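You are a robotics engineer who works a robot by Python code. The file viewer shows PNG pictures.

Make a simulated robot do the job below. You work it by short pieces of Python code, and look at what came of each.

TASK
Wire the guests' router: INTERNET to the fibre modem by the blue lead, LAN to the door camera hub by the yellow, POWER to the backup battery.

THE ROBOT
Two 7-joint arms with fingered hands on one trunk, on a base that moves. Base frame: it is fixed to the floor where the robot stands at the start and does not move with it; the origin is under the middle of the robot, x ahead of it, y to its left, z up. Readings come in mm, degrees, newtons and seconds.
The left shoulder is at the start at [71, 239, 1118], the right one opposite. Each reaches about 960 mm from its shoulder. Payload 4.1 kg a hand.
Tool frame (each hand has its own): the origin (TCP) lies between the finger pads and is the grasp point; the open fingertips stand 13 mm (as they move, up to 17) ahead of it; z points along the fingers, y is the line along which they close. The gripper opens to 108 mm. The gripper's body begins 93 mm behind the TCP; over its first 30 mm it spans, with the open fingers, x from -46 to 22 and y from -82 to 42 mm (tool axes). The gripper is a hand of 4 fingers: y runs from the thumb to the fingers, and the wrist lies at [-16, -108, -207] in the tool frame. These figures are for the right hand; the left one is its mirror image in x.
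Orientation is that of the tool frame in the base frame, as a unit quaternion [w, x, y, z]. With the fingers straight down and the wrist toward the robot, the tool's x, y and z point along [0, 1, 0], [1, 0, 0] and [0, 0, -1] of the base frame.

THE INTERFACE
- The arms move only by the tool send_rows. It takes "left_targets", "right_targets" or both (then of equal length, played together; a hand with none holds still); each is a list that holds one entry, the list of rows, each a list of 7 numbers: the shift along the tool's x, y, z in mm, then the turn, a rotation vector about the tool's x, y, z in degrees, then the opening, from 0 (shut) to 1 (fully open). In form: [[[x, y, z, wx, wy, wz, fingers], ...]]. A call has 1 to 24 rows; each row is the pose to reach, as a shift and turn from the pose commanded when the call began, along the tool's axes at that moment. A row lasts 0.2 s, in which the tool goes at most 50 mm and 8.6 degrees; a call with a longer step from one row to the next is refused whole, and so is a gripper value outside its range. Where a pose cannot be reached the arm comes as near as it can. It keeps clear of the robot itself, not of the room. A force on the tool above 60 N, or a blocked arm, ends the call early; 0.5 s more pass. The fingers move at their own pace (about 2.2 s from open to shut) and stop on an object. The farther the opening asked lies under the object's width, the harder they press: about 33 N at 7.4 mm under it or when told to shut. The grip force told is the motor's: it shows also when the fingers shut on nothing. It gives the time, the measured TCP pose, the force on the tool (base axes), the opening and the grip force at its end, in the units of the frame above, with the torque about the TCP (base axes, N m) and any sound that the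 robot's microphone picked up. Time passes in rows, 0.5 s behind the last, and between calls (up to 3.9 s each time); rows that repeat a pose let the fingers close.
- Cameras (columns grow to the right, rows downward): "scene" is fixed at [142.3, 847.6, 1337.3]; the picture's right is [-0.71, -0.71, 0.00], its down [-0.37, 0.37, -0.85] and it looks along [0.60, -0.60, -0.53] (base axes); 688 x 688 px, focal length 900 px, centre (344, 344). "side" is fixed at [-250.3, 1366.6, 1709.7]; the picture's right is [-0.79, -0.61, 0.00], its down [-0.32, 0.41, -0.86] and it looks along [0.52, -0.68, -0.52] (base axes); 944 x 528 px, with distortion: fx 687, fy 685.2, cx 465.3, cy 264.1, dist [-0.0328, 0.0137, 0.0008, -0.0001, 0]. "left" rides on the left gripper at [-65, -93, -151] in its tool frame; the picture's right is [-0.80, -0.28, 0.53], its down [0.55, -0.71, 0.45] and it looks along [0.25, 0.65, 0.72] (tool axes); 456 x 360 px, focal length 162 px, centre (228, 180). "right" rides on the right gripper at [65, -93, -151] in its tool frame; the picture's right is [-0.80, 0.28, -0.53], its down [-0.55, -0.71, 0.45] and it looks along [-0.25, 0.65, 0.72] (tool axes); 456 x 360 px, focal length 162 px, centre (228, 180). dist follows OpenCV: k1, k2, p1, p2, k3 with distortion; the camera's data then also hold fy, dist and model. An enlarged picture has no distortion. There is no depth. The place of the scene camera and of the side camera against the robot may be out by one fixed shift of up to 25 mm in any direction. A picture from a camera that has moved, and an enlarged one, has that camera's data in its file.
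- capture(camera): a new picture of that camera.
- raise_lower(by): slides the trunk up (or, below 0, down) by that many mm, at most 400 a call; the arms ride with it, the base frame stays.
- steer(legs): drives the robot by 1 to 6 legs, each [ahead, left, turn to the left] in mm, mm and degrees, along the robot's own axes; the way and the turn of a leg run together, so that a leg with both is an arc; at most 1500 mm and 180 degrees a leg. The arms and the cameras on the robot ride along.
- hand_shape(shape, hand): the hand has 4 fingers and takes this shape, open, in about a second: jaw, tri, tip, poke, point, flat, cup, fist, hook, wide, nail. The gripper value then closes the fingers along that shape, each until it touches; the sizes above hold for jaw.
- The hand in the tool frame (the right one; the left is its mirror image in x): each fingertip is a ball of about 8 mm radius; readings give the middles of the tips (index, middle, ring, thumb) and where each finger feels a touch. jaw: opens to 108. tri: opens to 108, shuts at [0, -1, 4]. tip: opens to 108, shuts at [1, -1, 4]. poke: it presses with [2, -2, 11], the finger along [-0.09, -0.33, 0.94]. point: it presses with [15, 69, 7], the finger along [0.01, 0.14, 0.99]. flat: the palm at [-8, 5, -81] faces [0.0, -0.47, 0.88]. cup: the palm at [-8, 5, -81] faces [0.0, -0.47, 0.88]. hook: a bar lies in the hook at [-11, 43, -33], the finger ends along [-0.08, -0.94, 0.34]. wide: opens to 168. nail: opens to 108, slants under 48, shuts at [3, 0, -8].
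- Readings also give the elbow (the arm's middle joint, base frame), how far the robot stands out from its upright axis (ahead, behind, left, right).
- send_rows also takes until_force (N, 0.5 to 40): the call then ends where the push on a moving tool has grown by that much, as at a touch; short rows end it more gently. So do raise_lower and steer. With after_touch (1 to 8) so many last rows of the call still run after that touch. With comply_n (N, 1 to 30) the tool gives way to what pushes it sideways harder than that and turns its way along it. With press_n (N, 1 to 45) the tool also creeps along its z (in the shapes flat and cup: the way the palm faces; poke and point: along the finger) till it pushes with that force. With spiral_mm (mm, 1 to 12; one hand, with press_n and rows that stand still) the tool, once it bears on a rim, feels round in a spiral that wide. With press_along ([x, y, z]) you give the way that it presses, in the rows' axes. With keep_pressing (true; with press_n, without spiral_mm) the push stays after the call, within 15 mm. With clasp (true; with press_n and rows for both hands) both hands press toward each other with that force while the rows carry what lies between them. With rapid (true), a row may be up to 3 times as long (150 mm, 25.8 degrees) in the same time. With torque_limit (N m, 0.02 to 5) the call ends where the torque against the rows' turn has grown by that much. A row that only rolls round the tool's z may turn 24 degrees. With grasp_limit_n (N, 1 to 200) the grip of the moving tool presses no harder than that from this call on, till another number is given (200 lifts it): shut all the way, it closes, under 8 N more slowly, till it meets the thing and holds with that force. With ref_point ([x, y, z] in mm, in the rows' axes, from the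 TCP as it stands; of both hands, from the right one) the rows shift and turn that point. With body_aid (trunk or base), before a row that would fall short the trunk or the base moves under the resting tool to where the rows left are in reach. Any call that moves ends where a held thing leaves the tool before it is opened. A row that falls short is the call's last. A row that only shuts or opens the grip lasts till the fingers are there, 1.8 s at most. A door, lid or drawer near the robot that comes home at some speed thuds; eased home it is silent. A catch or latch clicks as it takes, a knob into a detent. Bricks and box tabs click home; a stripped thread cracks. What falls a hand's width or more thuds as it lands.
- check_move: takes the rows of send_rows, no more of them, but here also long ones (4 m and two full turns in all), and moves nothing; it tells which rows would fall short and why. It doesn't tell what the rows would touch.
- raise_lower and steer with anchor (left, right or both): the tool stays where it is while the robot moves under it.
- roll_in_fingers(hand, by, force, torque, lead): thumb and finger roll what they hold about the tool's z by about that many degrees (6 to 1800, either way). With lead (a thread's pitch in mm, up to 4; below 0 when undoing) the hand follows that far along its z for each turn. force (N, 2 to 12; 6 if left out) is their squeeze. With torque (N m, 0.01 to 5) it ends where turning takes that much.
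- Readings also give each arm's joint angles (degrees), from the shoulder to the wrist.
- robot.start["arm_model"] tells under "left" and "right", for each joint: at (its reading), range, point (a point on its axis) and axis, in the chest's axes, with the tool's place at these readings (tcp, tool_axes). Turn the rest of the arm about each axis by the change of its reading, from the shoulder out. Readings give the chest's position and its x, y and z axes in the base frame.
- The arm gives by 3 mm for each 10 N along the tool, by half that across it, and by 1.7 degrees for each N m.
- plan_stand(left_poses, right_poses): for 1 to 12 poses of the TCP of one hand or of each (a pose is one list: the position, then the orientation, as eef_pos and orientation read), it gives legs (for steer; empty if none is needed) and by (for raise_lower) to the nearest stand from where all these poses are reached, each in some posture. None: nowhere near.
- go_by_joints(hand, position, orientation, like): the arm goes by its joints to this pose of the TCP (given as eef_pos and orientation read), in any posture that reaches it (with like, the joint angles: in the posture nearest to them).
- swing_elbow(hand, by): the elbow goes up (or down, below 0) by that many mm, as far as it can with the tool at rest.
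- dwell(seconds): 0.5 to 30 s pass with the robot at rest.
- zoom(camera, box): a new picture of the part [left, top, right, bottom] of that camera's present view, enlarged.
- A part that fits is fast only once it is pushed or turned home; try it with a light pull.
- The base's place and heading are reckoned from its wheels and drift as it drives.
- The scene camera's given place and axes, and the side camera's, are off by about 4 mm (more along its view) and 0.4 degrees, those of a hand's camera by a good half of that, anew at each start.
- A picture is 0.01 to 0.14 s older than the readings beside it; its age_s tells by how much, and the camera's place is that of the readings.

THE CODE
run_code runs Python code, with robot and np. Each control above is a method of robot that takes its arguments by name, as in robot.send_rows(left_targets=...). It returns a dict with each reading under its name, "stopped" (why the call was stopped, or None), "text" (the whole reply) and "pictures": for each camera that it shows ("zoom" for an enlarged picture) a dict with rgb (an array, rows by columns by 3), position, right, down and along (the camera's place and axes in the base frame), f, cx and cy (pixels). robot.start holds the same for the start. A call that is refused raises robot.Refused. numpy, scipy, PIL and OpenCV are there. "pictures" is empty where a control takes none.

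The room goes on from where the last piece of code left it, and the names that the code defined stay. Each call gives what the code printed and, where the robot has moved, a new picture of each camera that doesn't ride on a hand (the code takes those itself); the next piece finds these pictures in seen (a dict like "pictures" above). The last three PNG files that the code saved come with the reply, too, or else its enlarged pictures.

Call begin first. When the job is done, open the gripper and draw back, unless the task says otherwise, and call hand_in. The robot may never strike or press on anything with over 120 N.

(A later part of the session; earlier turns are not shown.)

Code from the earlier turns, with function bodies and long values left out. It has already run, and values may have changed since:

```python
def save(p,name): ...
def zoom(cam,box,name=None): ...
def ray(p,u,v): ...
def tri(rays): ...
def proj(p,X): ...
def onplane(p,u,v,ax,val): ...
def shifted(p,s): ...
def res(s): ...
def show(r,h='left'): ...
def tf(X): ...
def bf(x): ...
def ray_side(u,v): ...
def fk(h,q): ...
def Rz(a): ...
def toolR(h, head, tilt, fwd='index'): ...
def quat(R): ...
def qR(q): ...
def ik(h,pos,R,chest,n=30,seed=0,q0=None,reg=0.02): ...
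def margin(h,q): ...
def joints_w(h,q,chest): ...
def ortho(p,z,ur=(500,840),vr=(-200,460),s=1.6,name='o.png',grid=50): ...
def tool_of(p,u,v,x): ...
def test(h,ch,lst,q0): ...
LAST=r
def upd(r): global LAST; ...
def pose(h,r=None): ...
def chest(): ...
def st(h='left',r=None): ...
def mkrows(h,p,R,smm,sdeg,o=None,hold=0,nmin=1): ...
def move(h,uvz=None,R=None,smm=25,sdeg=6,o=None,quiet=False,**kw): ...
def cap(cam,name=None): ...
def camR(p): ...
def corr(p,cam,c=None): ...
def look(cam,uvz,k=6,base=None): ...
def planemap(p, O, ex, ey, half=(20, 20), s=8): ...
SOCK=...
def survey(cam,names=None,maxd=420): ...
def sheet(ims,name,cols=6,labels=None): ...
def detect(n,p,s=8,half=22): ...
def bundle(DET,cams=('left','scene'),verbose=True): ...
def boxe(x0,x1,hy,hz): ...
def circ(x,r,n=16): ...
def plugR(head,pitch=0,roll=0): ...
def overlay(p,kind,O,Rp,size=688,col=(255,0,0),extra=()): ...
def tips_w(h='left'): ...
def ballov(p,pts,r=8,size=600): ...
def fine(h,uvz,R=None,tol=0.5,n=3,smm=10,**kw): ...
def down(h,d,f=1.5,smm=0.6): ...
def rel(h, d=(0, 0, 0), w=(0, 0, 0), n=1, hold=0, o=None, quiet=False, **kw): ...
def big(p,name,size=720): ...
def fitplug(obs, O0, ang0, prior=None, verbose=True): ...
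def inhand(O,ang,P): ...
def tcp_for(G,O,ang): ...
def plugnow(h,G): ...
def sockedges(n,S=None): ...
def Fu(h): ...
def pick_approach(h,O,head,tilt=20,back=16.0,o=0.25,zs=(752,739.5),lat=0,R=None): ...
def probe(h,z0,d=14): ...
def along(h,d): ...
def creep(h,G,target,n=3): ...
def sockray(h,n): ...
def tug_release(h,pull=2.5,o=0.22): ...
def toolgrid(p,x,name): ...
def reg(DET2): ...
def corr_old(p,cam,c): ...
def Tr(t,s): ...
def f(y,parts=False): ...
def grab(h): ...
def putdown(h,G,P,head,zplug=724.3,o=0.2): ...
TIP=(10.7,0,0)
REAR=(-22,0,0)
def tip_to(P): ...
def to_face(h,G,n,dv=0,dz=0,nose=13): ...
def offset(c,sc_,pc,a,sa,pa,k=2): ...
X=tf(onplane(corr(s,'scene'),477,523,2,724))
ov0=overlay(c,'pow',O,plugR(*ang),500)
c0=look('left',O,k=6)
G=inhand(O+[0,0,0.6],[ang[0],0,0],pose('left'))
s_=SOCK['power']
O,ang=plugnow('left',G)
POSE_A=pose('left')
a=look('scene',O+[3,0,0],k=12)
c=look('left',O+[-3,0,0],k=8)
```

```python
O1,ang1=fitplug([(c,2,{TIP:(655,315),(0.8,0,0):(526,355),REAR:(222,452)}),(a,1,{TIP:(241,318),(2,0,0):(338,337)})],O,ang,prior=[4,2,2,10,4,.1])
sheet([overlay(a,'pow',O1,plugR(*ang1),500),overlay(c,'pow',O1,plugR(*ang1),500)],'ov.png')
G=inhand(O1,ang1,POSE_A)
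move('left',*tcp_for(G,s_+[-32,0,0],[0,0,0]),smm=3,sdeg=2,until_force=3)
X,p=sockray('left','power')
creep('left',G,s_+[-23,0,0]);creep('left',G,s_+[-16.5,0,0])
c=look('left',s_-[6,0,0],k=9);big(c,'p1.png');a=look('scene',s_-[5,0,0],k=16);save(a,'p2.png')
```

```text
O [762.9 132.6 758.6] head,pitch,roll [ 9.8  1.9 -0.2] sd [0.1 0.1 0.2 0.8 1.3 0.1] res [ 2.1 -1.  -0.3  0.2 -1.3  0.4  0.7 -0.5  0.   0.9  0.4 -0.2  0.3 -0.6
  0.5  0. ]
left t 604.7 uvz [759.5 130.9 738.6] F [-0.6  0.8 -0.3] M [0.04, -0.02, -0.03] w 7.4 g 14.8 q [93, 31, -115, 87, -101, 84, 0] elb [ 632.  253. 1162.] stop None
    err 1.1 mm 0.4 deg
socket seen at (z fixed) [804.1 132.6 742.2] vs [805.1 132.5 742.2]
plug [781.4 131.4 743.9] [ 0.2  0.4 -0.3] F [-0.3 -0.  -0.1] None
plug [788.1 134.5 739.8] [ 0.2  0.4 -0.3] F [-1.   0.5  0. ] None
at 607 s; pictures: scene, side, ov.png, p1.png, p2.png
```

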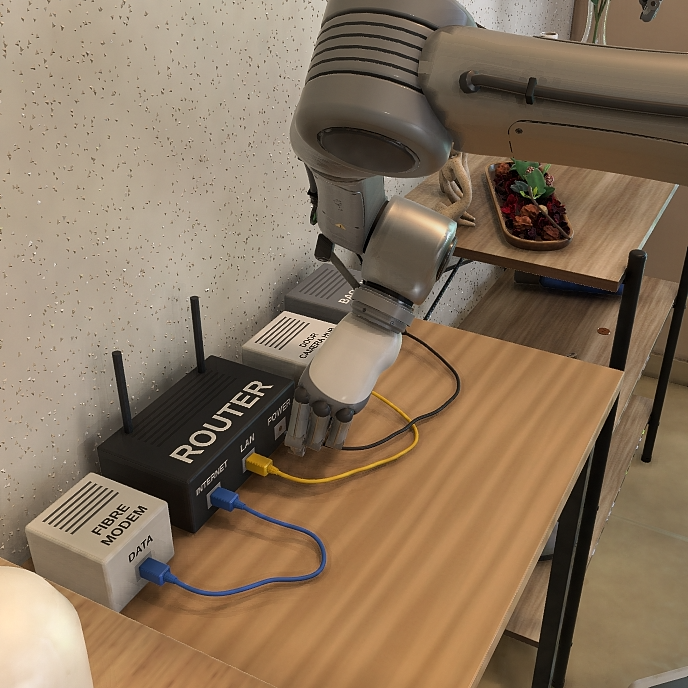

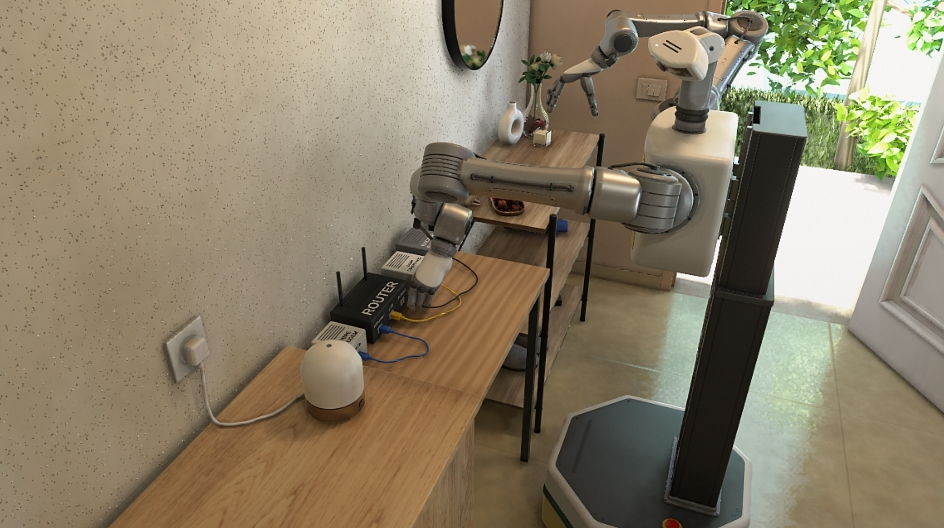

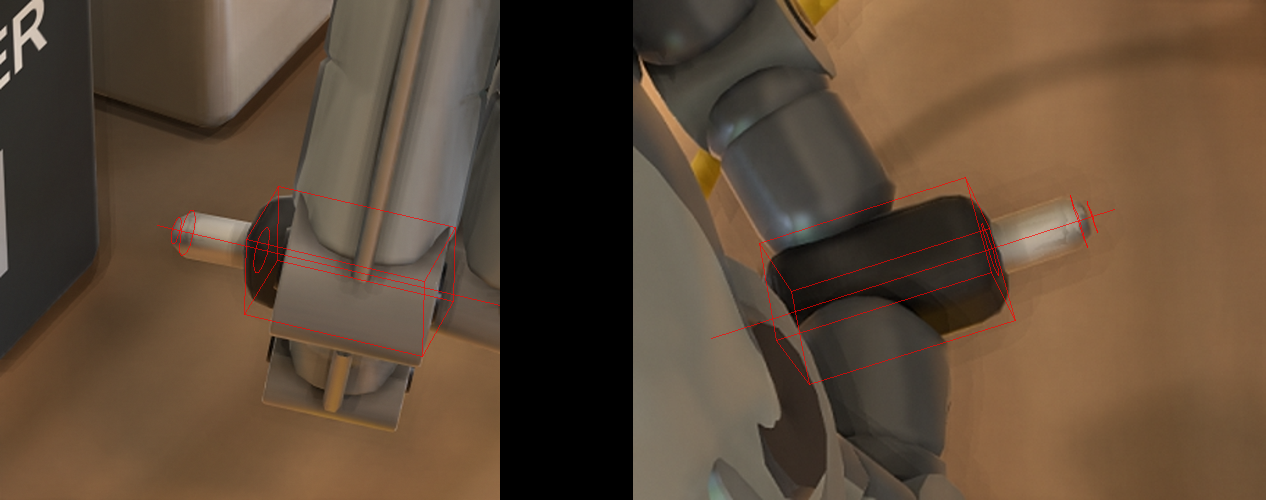

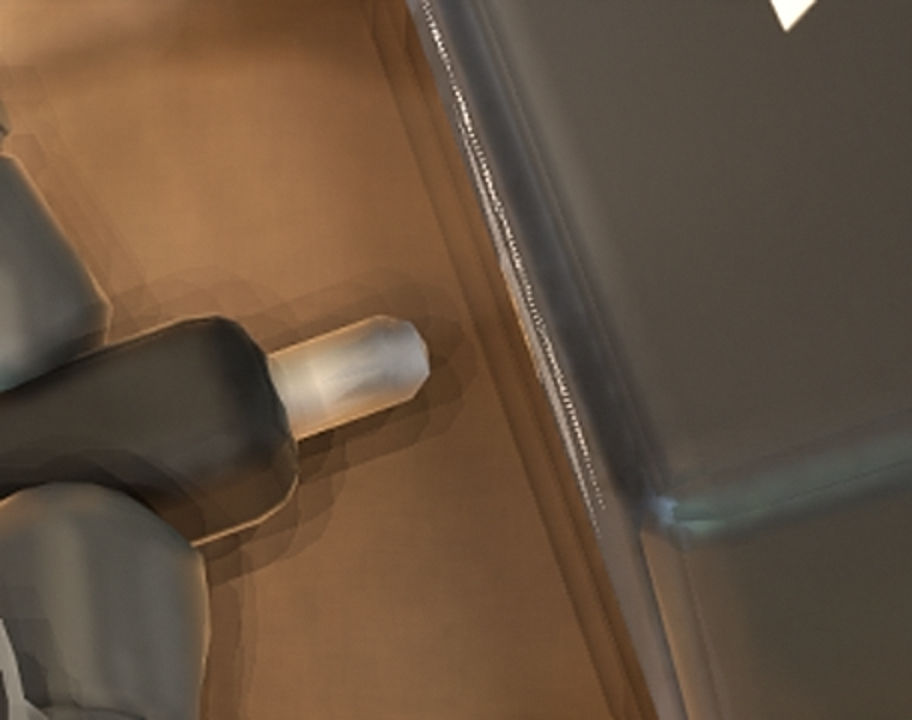

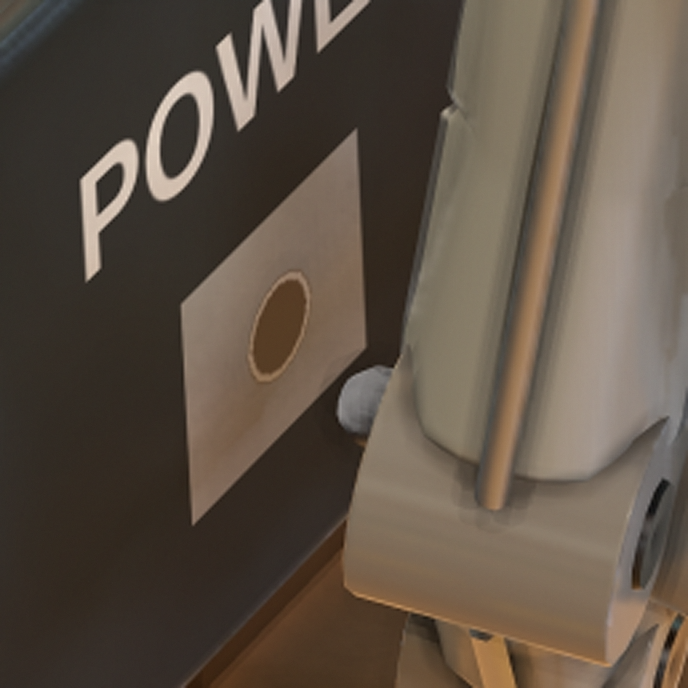

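```python
d=offset(c,(522,320),(424,352),a,(280,326),(352,399))
rel('left',(2,0.6*d[1],0.6*d[2]),n=3,quiet=True);print(plugnow('left',G))
c=look('left',s_-[6,0,0],k=9);big(c,'p1.png');a=look('scene',s_-[5,0,0],k=16);save(a,'p2.png')
```

```text
socket [804.4 133.4 743.1] [0.1, 0.1] plug [798.1 134.8 740.3] [0.1, 0.1] need [ 6.3 -1.4  2.8]
(array([791.4, 133.7, 742.4]), array([ 0.2,  0.3, -0.1]))
at 608 s; pictures: scene, side, p1.png, p2.png
```

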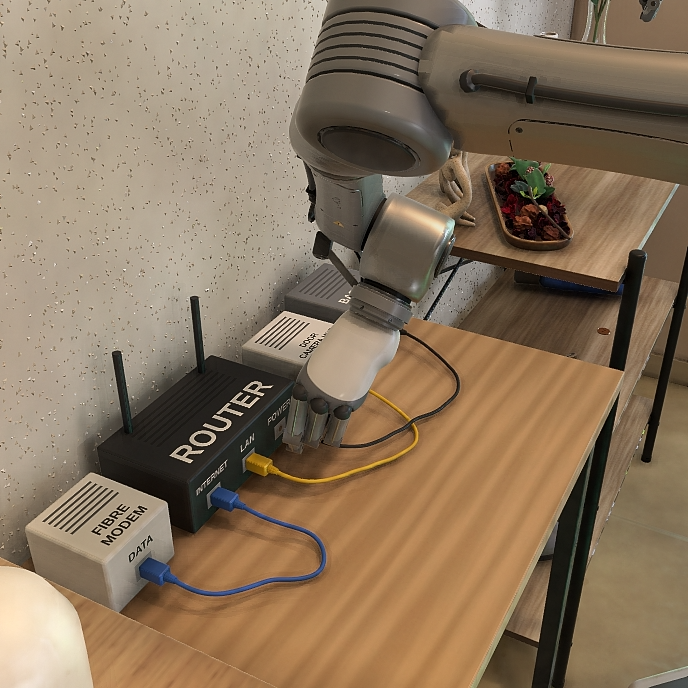

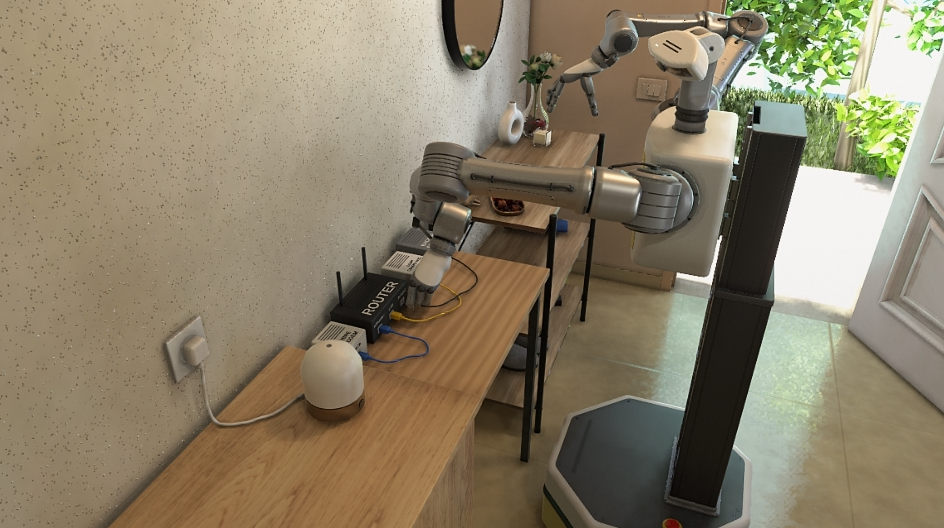

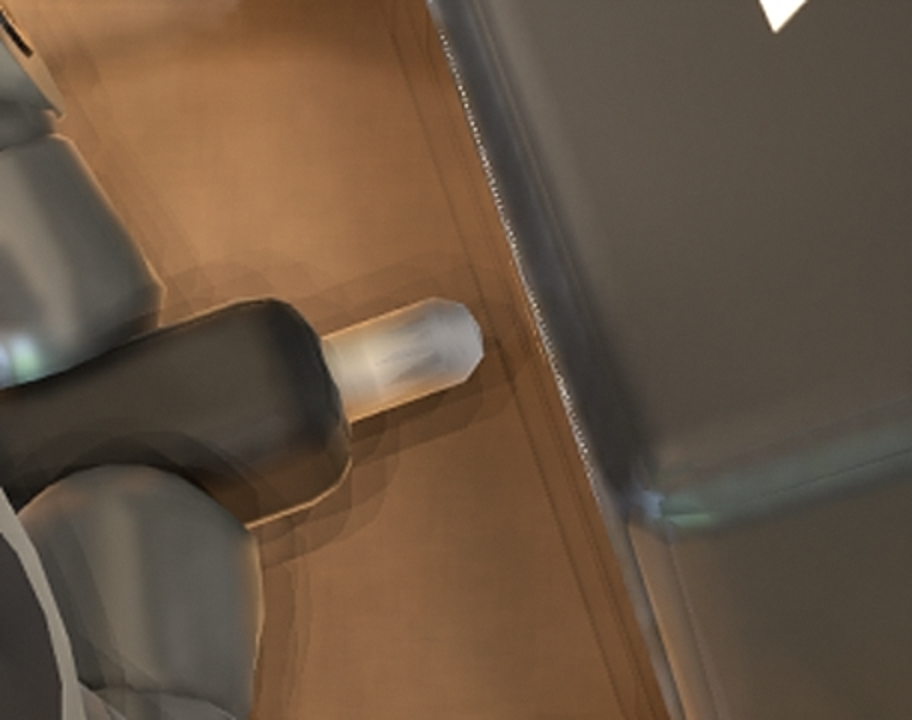

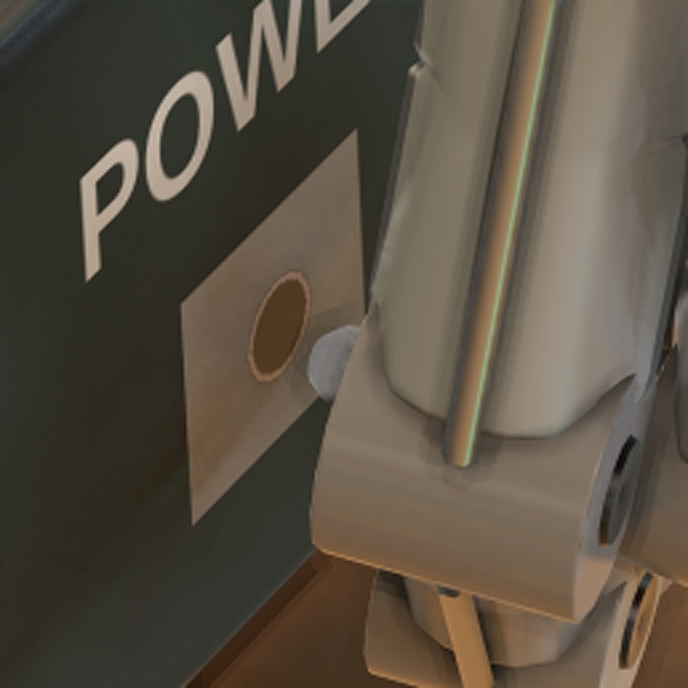

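```python
d=offset(c,(530,318),(478,334),a,(280,326),(322,358))
rel('left',(8,0.8*d[1]*2,0.8*d[2]*2),n=1,hold=0,quiet=True) if False else None
rel('left',(1.2,0.8*d[1],0.8*d[2]),n=2,quiet=True);print(plugnow('left',G))
a1=look('scene',s_-[5,0,0],k=16)
rel('left',(7,0,0),n=14,until_force=2.5);print(plugnow('left',G))
c=look('left',s_-[6,0,0],k=9);big(c,'p1.png',500);a=look('scene',s_-[5,0,0],k=16);sheet([a1['rgb'],a['rgb']],'p2.png')
```

```text
socket [804.6 132.9 742.7] [0.2, 0.2] plug [801.2 133.5 741.7] [0.1, 0.1] need [ 3.4 -0.5  1. ]
(array([791.2, 132.8, 744.1]), array([ 0.2,  0.3, -0.1]))
left t 611.5 uvz [782.3 131.1 739.1] F [-0.9 -0.5  0. ] M [0.01, 0.02, 0.02] w 7.0 g 19.6 q [92, 30, -115, 82, -101, 83, -4] elb [ 634.  247. 1158.] stop stopped in row 12 (left hand): the force on the tool changed by as much as was asked; the commanded pose now lies on the row's line, as far along as the tool got
   touch [[-1.8, 6.7, -6.5], None, None, [-0.2, -5.5, -8.0]] ["left joints allow a turn about the tool's z of: [100.0, -190.0]", "stopped in row 12 (left hand): the force on the tool changed by as much as was asked; the commanded pose now lies on the row's line, as far along as the tool got"]
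(array([796.3, 132.5, 743.7]), array([ 0.2,  0.5, -0.1]))
at 611 s; pictures: scene, side, p1.png, p2.png
```

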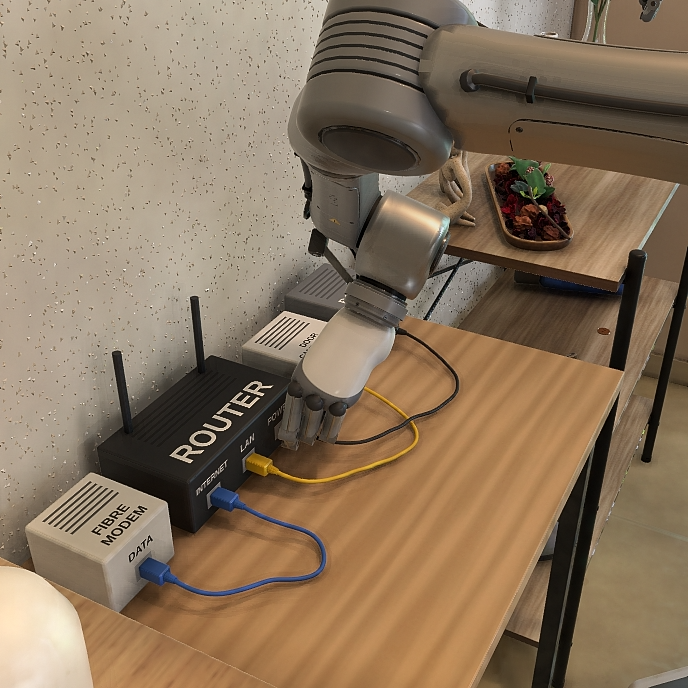

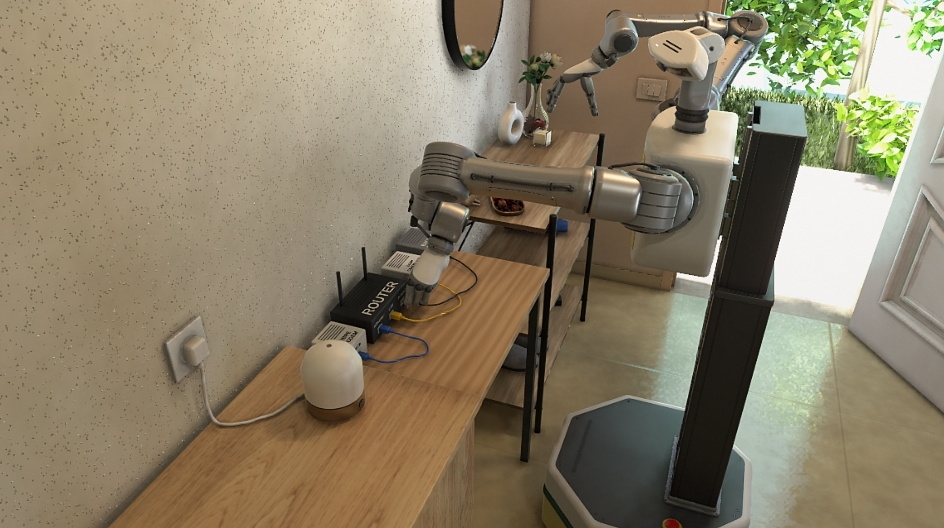

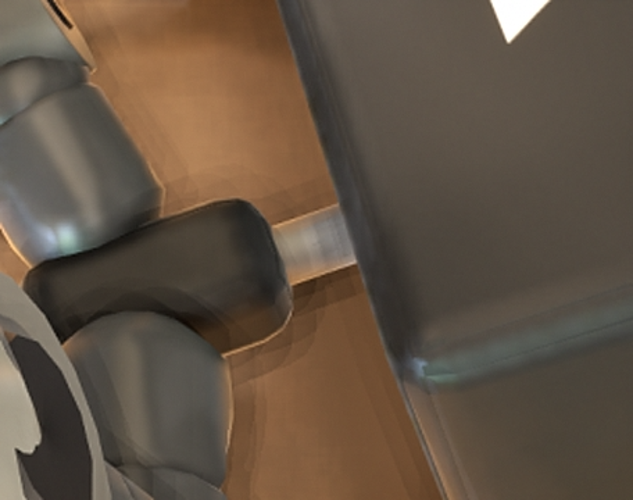

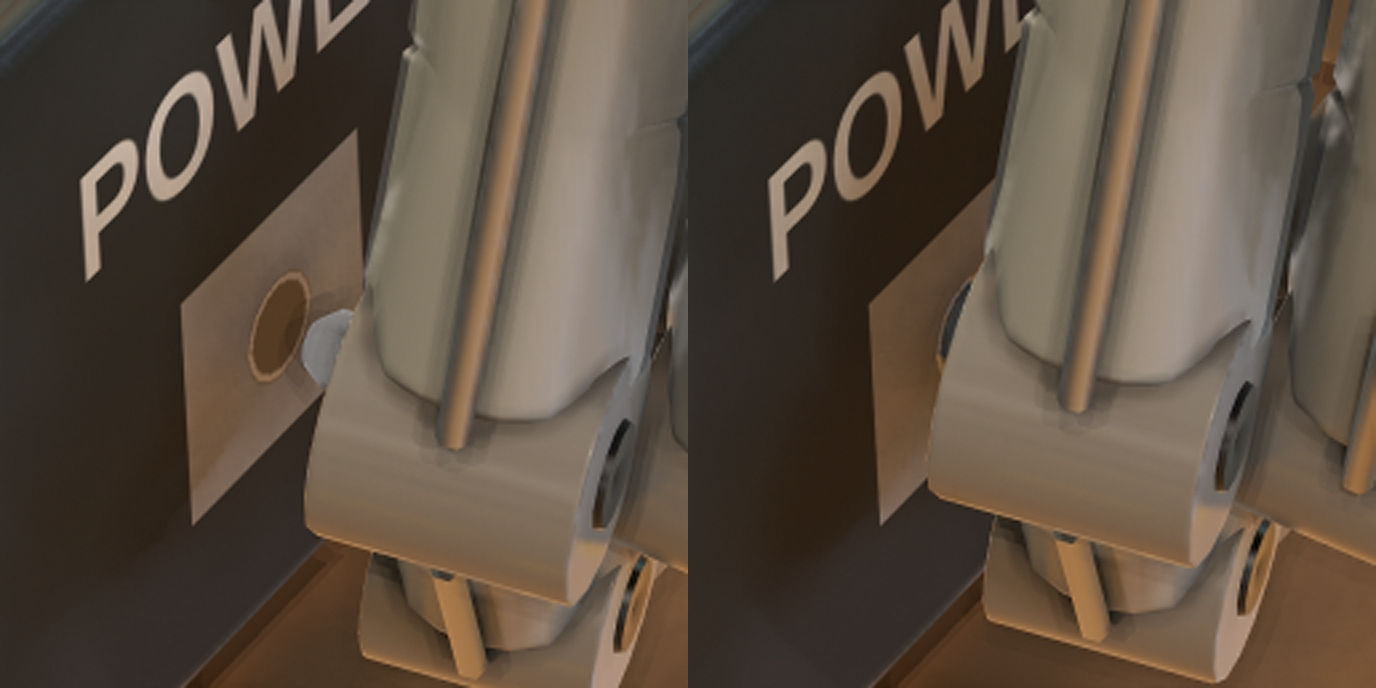

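```python
r=rel('left',(6,0,-0.7),n=10,until_force=8);print(plugnow('left',G))
c1=look('left',s_-[8,0,0],k=7)
if 'snap' not in r['text'] and plugnow('left',G)[0][0]>798.3:
    r=rel('left',(11,0,0),n=16,until_force=16);print(plugnow('left',G))
c=look('left',s_-[8,0,0],k=7);c3=look('left',s_+[-15,-10,15],k=3)
sheet([c1['rgb'],c['rgb'],c3['rgb']],'ov.png')
```

```text
left t 614.3 uvz [784.9 131.1 738.8] F [-2.4 -0.1 -0.1] M [0.02, -0.01, 0.02] w 7.0 g 32.6 q [92, 30, -115, 81, -101, 83, -5] elb [ 632.  249. 1156.] stop stopped in row 10 (left hand): the force on the tool changed by as much as was asked; the commanded pose now lies on the row's line, as far along as the tool got
   touch [[-0.5, 6.3, -4.2], None, None, [-0.2, -6.0, -6.0]] ["left joints allow a turn about the tool's z of: [100.0, -190.0]", "stopped in row 10 (left hand): the force on the tool changed by as much as was asked; the commanded pose now lies on the row's line, as far along as the tool got"]
(array([798.9, 132.5, 743.3]), array([ 0.2,  0.2, -0.1]))
left t 618.0 uvz [790.6 131.2 738.3] F [-17.7   1.4  -1.3] M [-0.0, -0.19, 0.0] w 7.8 g 32.9 q [92, 30, -114, 79, -101, 83, -7] elb [ 635.  247. 1154.] stop None
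   touch [[-2.1, 6.3, -7.1], None, None, [-0.5, -5.0, -8.7]] ["left joints allow a turn about the tool's z of: [100.0, -200.0]", 'heard: snap']
(array([804.7, 132.5, 742.8]), array([0.1, 0.1, 0. ]))
at 618 s; pictures: scene, side, ov.png
```

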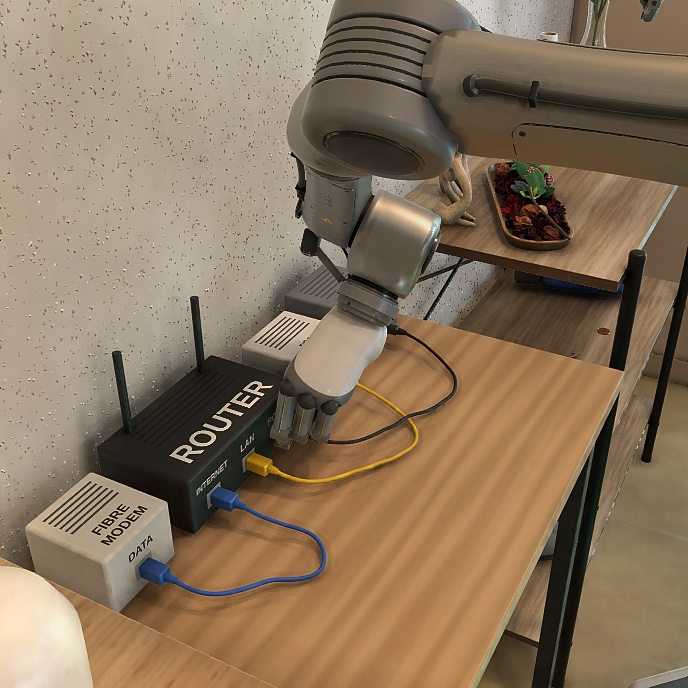

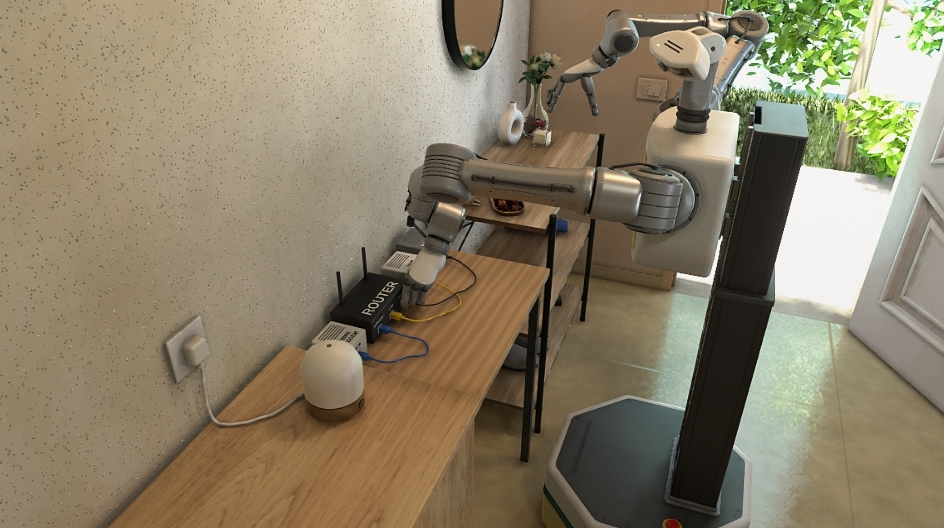

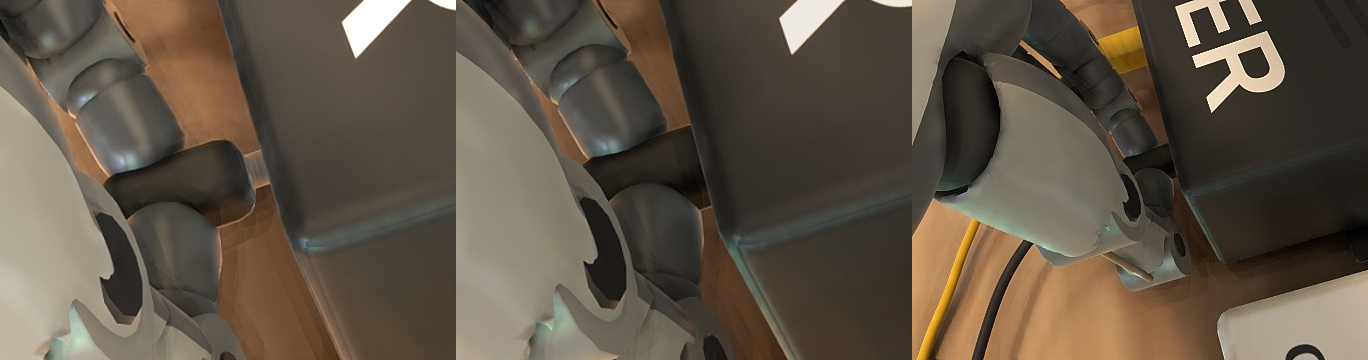

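```python
st()
tug_release('left',o=0.17)
st()
```

```text
left t 618.0 uvz [790.6 131.2 738.3] F [-17.7   1.4  -1.3] M [-0.0, -0.19, 0.0] w 7.8 g 32.9 q [92, 30, -114, 79, -101, 83, -7] elb [ 635.  247. 1154.] stop None
[790.5 131.2 738.6] [-10.8   1.6  -2. ]
[790.9 131.5 737.8] [-3.8  0.9 -2.4]
[789.5 131.6 737.9] [-3.1  1.6 -0.5]
[788.2 132.9 737.5] [-1.2  2.6 -1.7]
[790.3 131.4 738.6] [ 4.6 -0.7 -1.1]
left t 627.4 uvz [789.1 131.3 739.8] F [-0.9  0.4 -0.6] M [0.02, -0.03, 0.0] w 19.1 g 0.2 q [92, 30, -114, 80, -101, 83, -6] elb [ 632.  250. 1159.] stop None
   touch None ["left joints allow a turn about the tool's z of: [100.0, -190.0]"]
left t 629.3 uvz [776.  131.8 774.4] F [-0.8  0.   0.6] M [-0.02, -0.0, 0.03] w 18.6 g 0.1 q [95, 33, -114, 86, -99, 85, -4] elb [ 627.  257. 1189.] stop None
   touch None ["left joints allow a turn about the tool's z of: [100.0, -190.0]"]
left t 629.3 uvz [776.  131.8 774.4] F [-0.8  0.   0.6] M [-0.02, -0.0, 0.03] w 18.6 g 0.1 q [95, 33, -114, 86, -99, 85, -4] elb [ 627.  257. 1189.] stop None
at 629 s; pictures: scene, side
```

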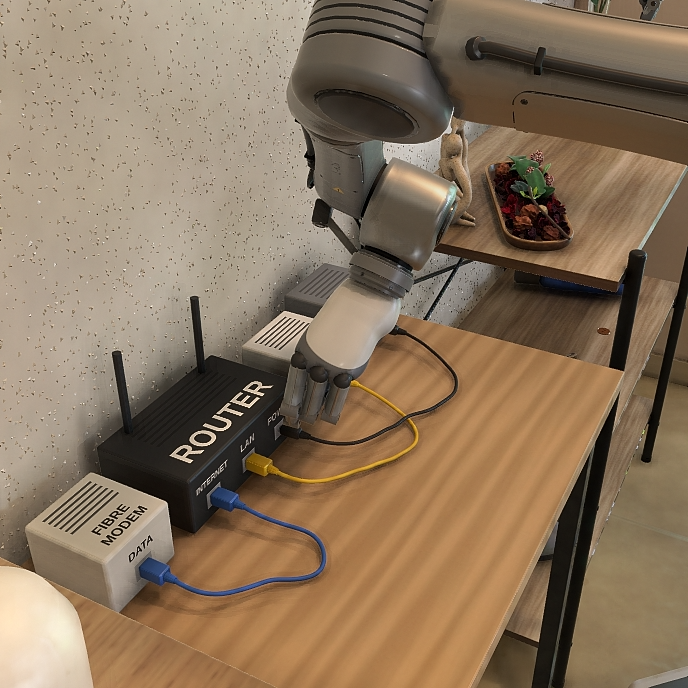

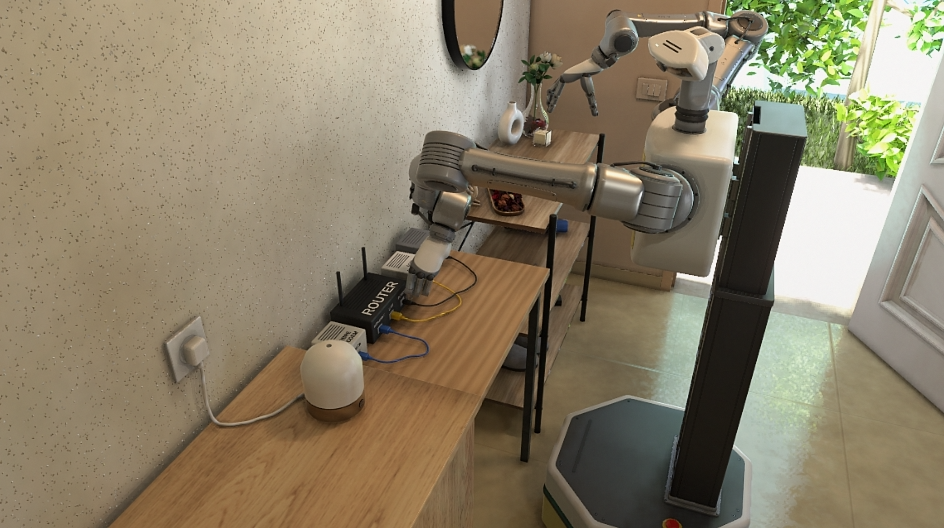

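```python
move('left',[680,100,850])
move('left',[580,100,980])
rel('left',o=1.0,hold=2)
ims=[]
for n in ['modem','inet','lan','power','hub','bat']:
    p=look('scene',np.array(SOCK[n])-np.array([10,0,0]),k=6)
    ims.append(p['rgb'])
sheet(ims,'final.png',3)
```

```text
left t 631.0 uvz [681.5  98.7 850.8] F [-0.6  0.6  0.1] M [-0.0, 0.02, -0.03] w 18.6 g 0.0 q [103, 35, -109, 105, -93, 93, 9] elb [ 619.  254. 1243.] stop None
    err 2.1 mm 0.1 deg
left t 632.8 uvz [579.  102.  980.1] F [ 0.9  0.8 -0.2] M [0.01, -0.01, 0.0] w 18.6 g 0.1 q [116, 42, -101, 124, -77, 100, 18] elb [ 574.  273. 1332.] stop None
    err 2.3 mm 0.1 deg
left t 634.9 uvz [579.8 101.8 980.3] F [-0.9 -0.2 -0.4] M [0.01, 0.01, 0.01] w 103.9 g 0.1 q [116, 42, -101, 124, -77, 100, 18] elb [ 574.  273. 1332.] stop None
   touch None ["left joints allow a turn about the tool's z of: [60.0, -180.0]"]
at 635 s; pictures: scene, side
```

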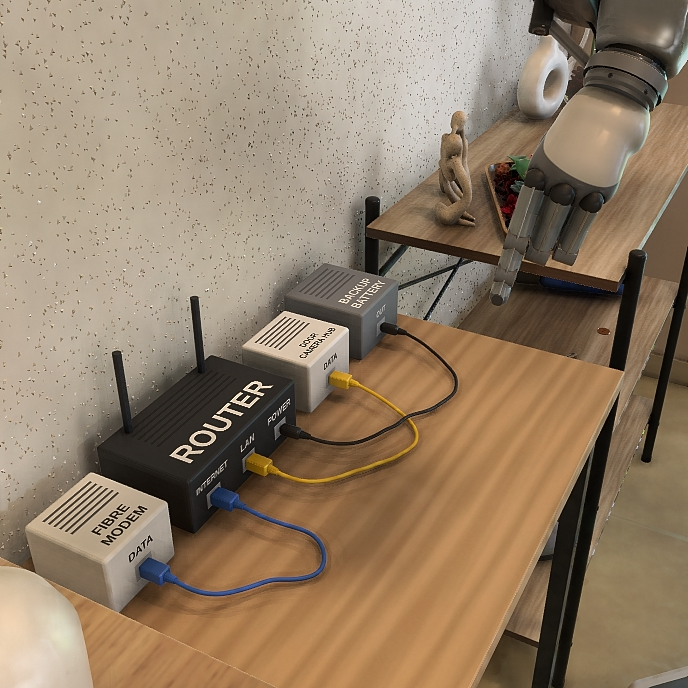

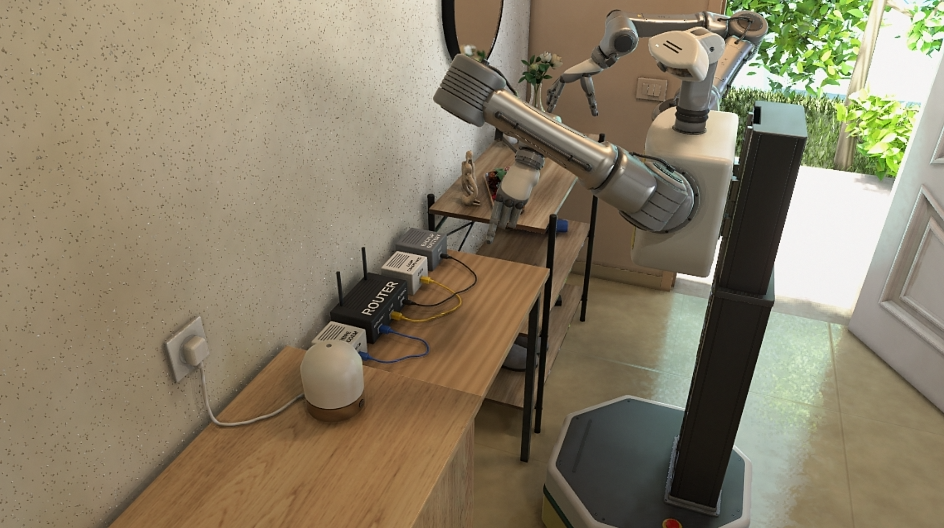

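```python
from PIL import Image
import os
print(os.getcwd(), [f for f in os.listdir('.') if 'final' in f])
rows=[]
tiles=[np.array(Image.fromarray(np.asarray(i).astype('uint8')).resize((460,460))) for i in ims]
S=np.vstack([np.hstack(tiles[:3]),np.hstack(tiles[3:])])
Image.fromarray(S).save('sockets_end.png')
p0=robot.start['pictures']
print(p0.keys())
Image.fromarray(np.hstack([np.asarray(p0['scene']['rgb']),np.asarray(seen['scene']['rgb'])]).astype('uint8')).save('cmp_scene.png')
Image.fromarray(np.vstack([np.asarray(p0['side']['rgb']),np.asarray(seen['side']['rgb'])]).astype('uint8')).save('cmp_side.png')
```

```text
/workdir/runs/start0 ['final.png']
dict_keys(['scene', 'right', 'left', 'side'])
at 635 s; pictures: sockets_end.png, cmp_scene.png, cmp_side.png
```

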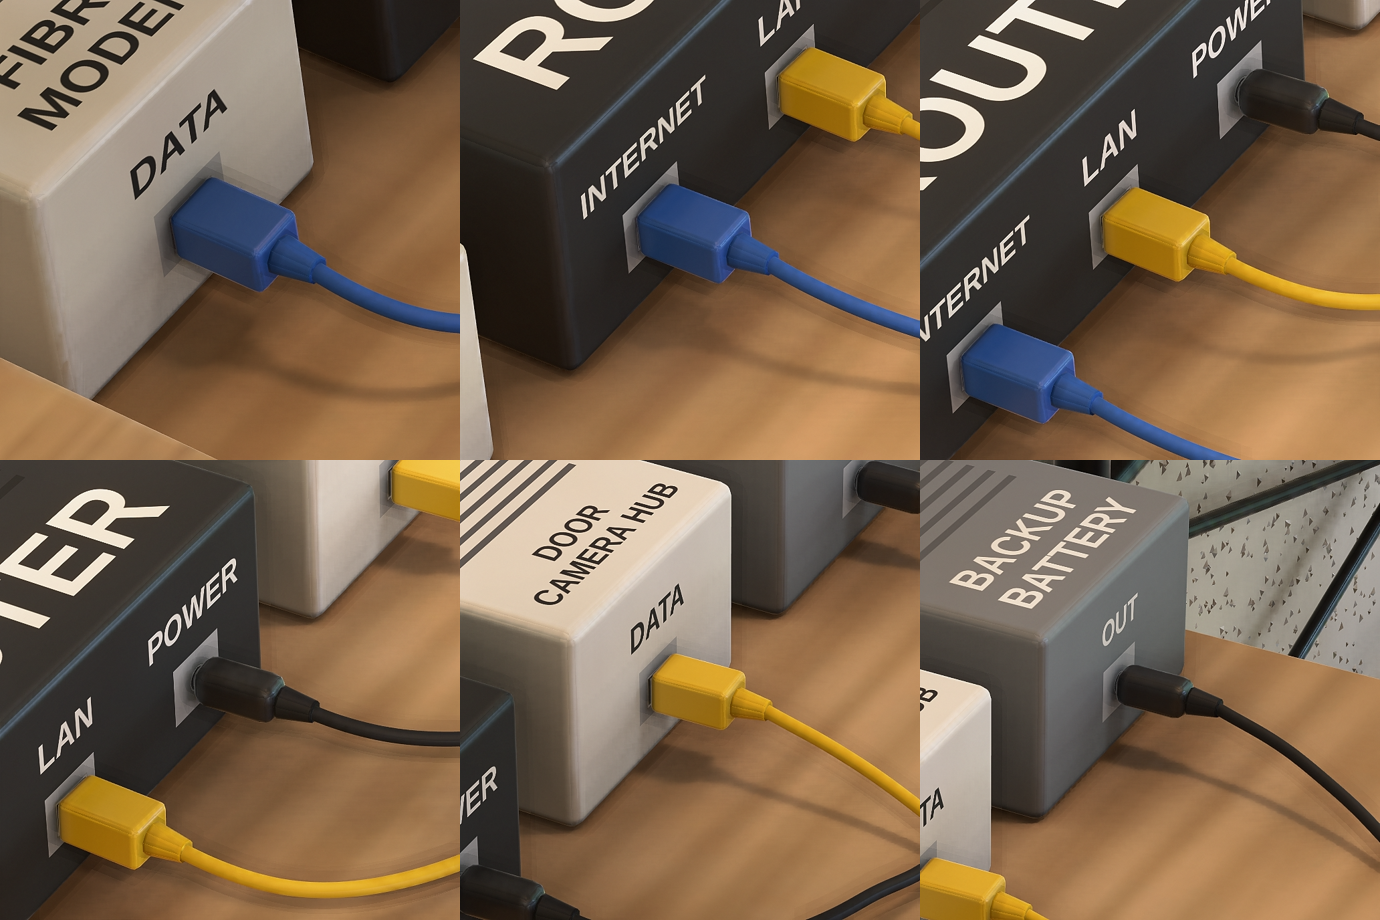

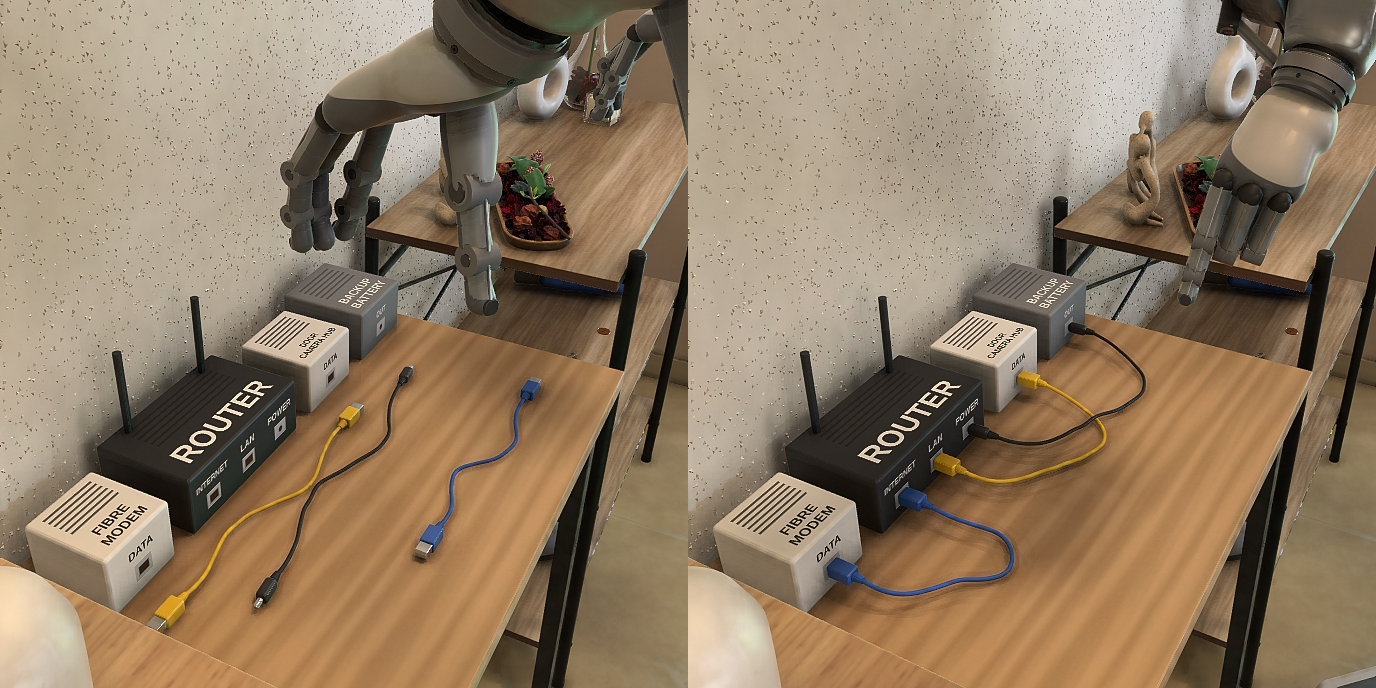

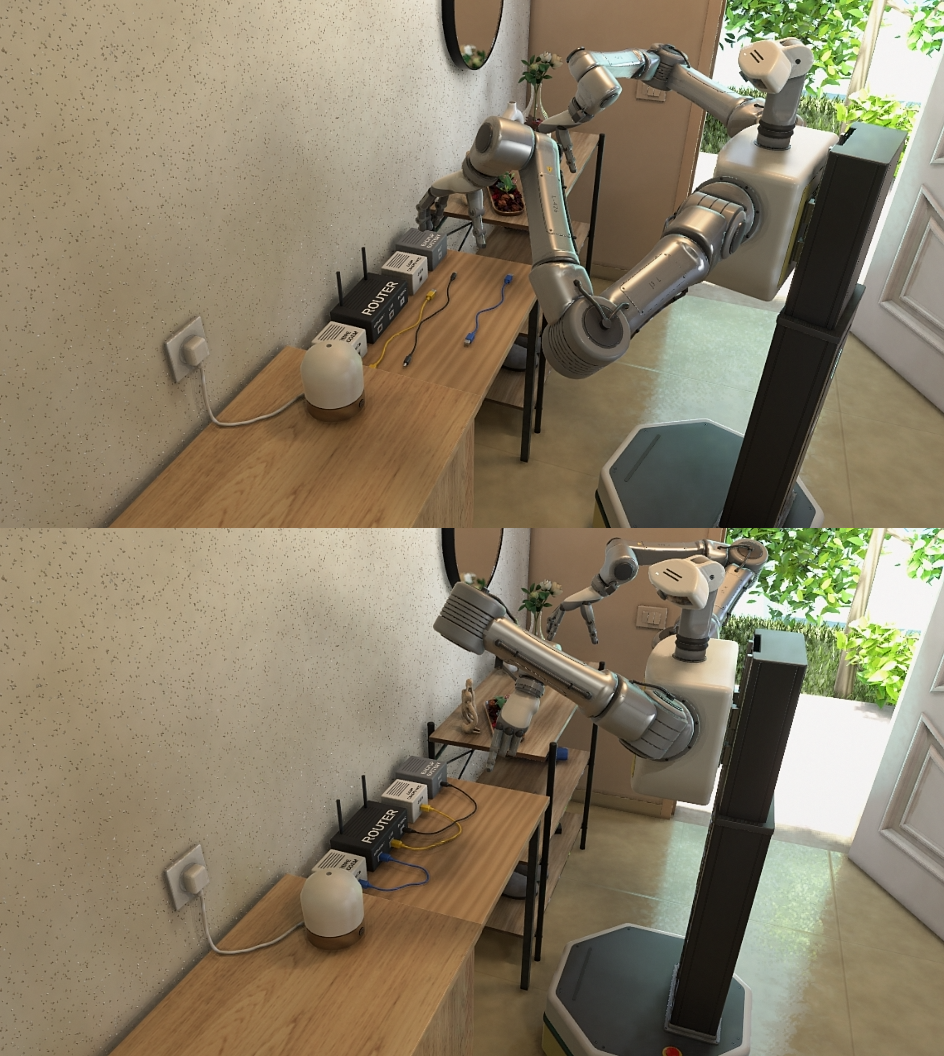

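Request:
hand_in()

```text
Handed in.
```

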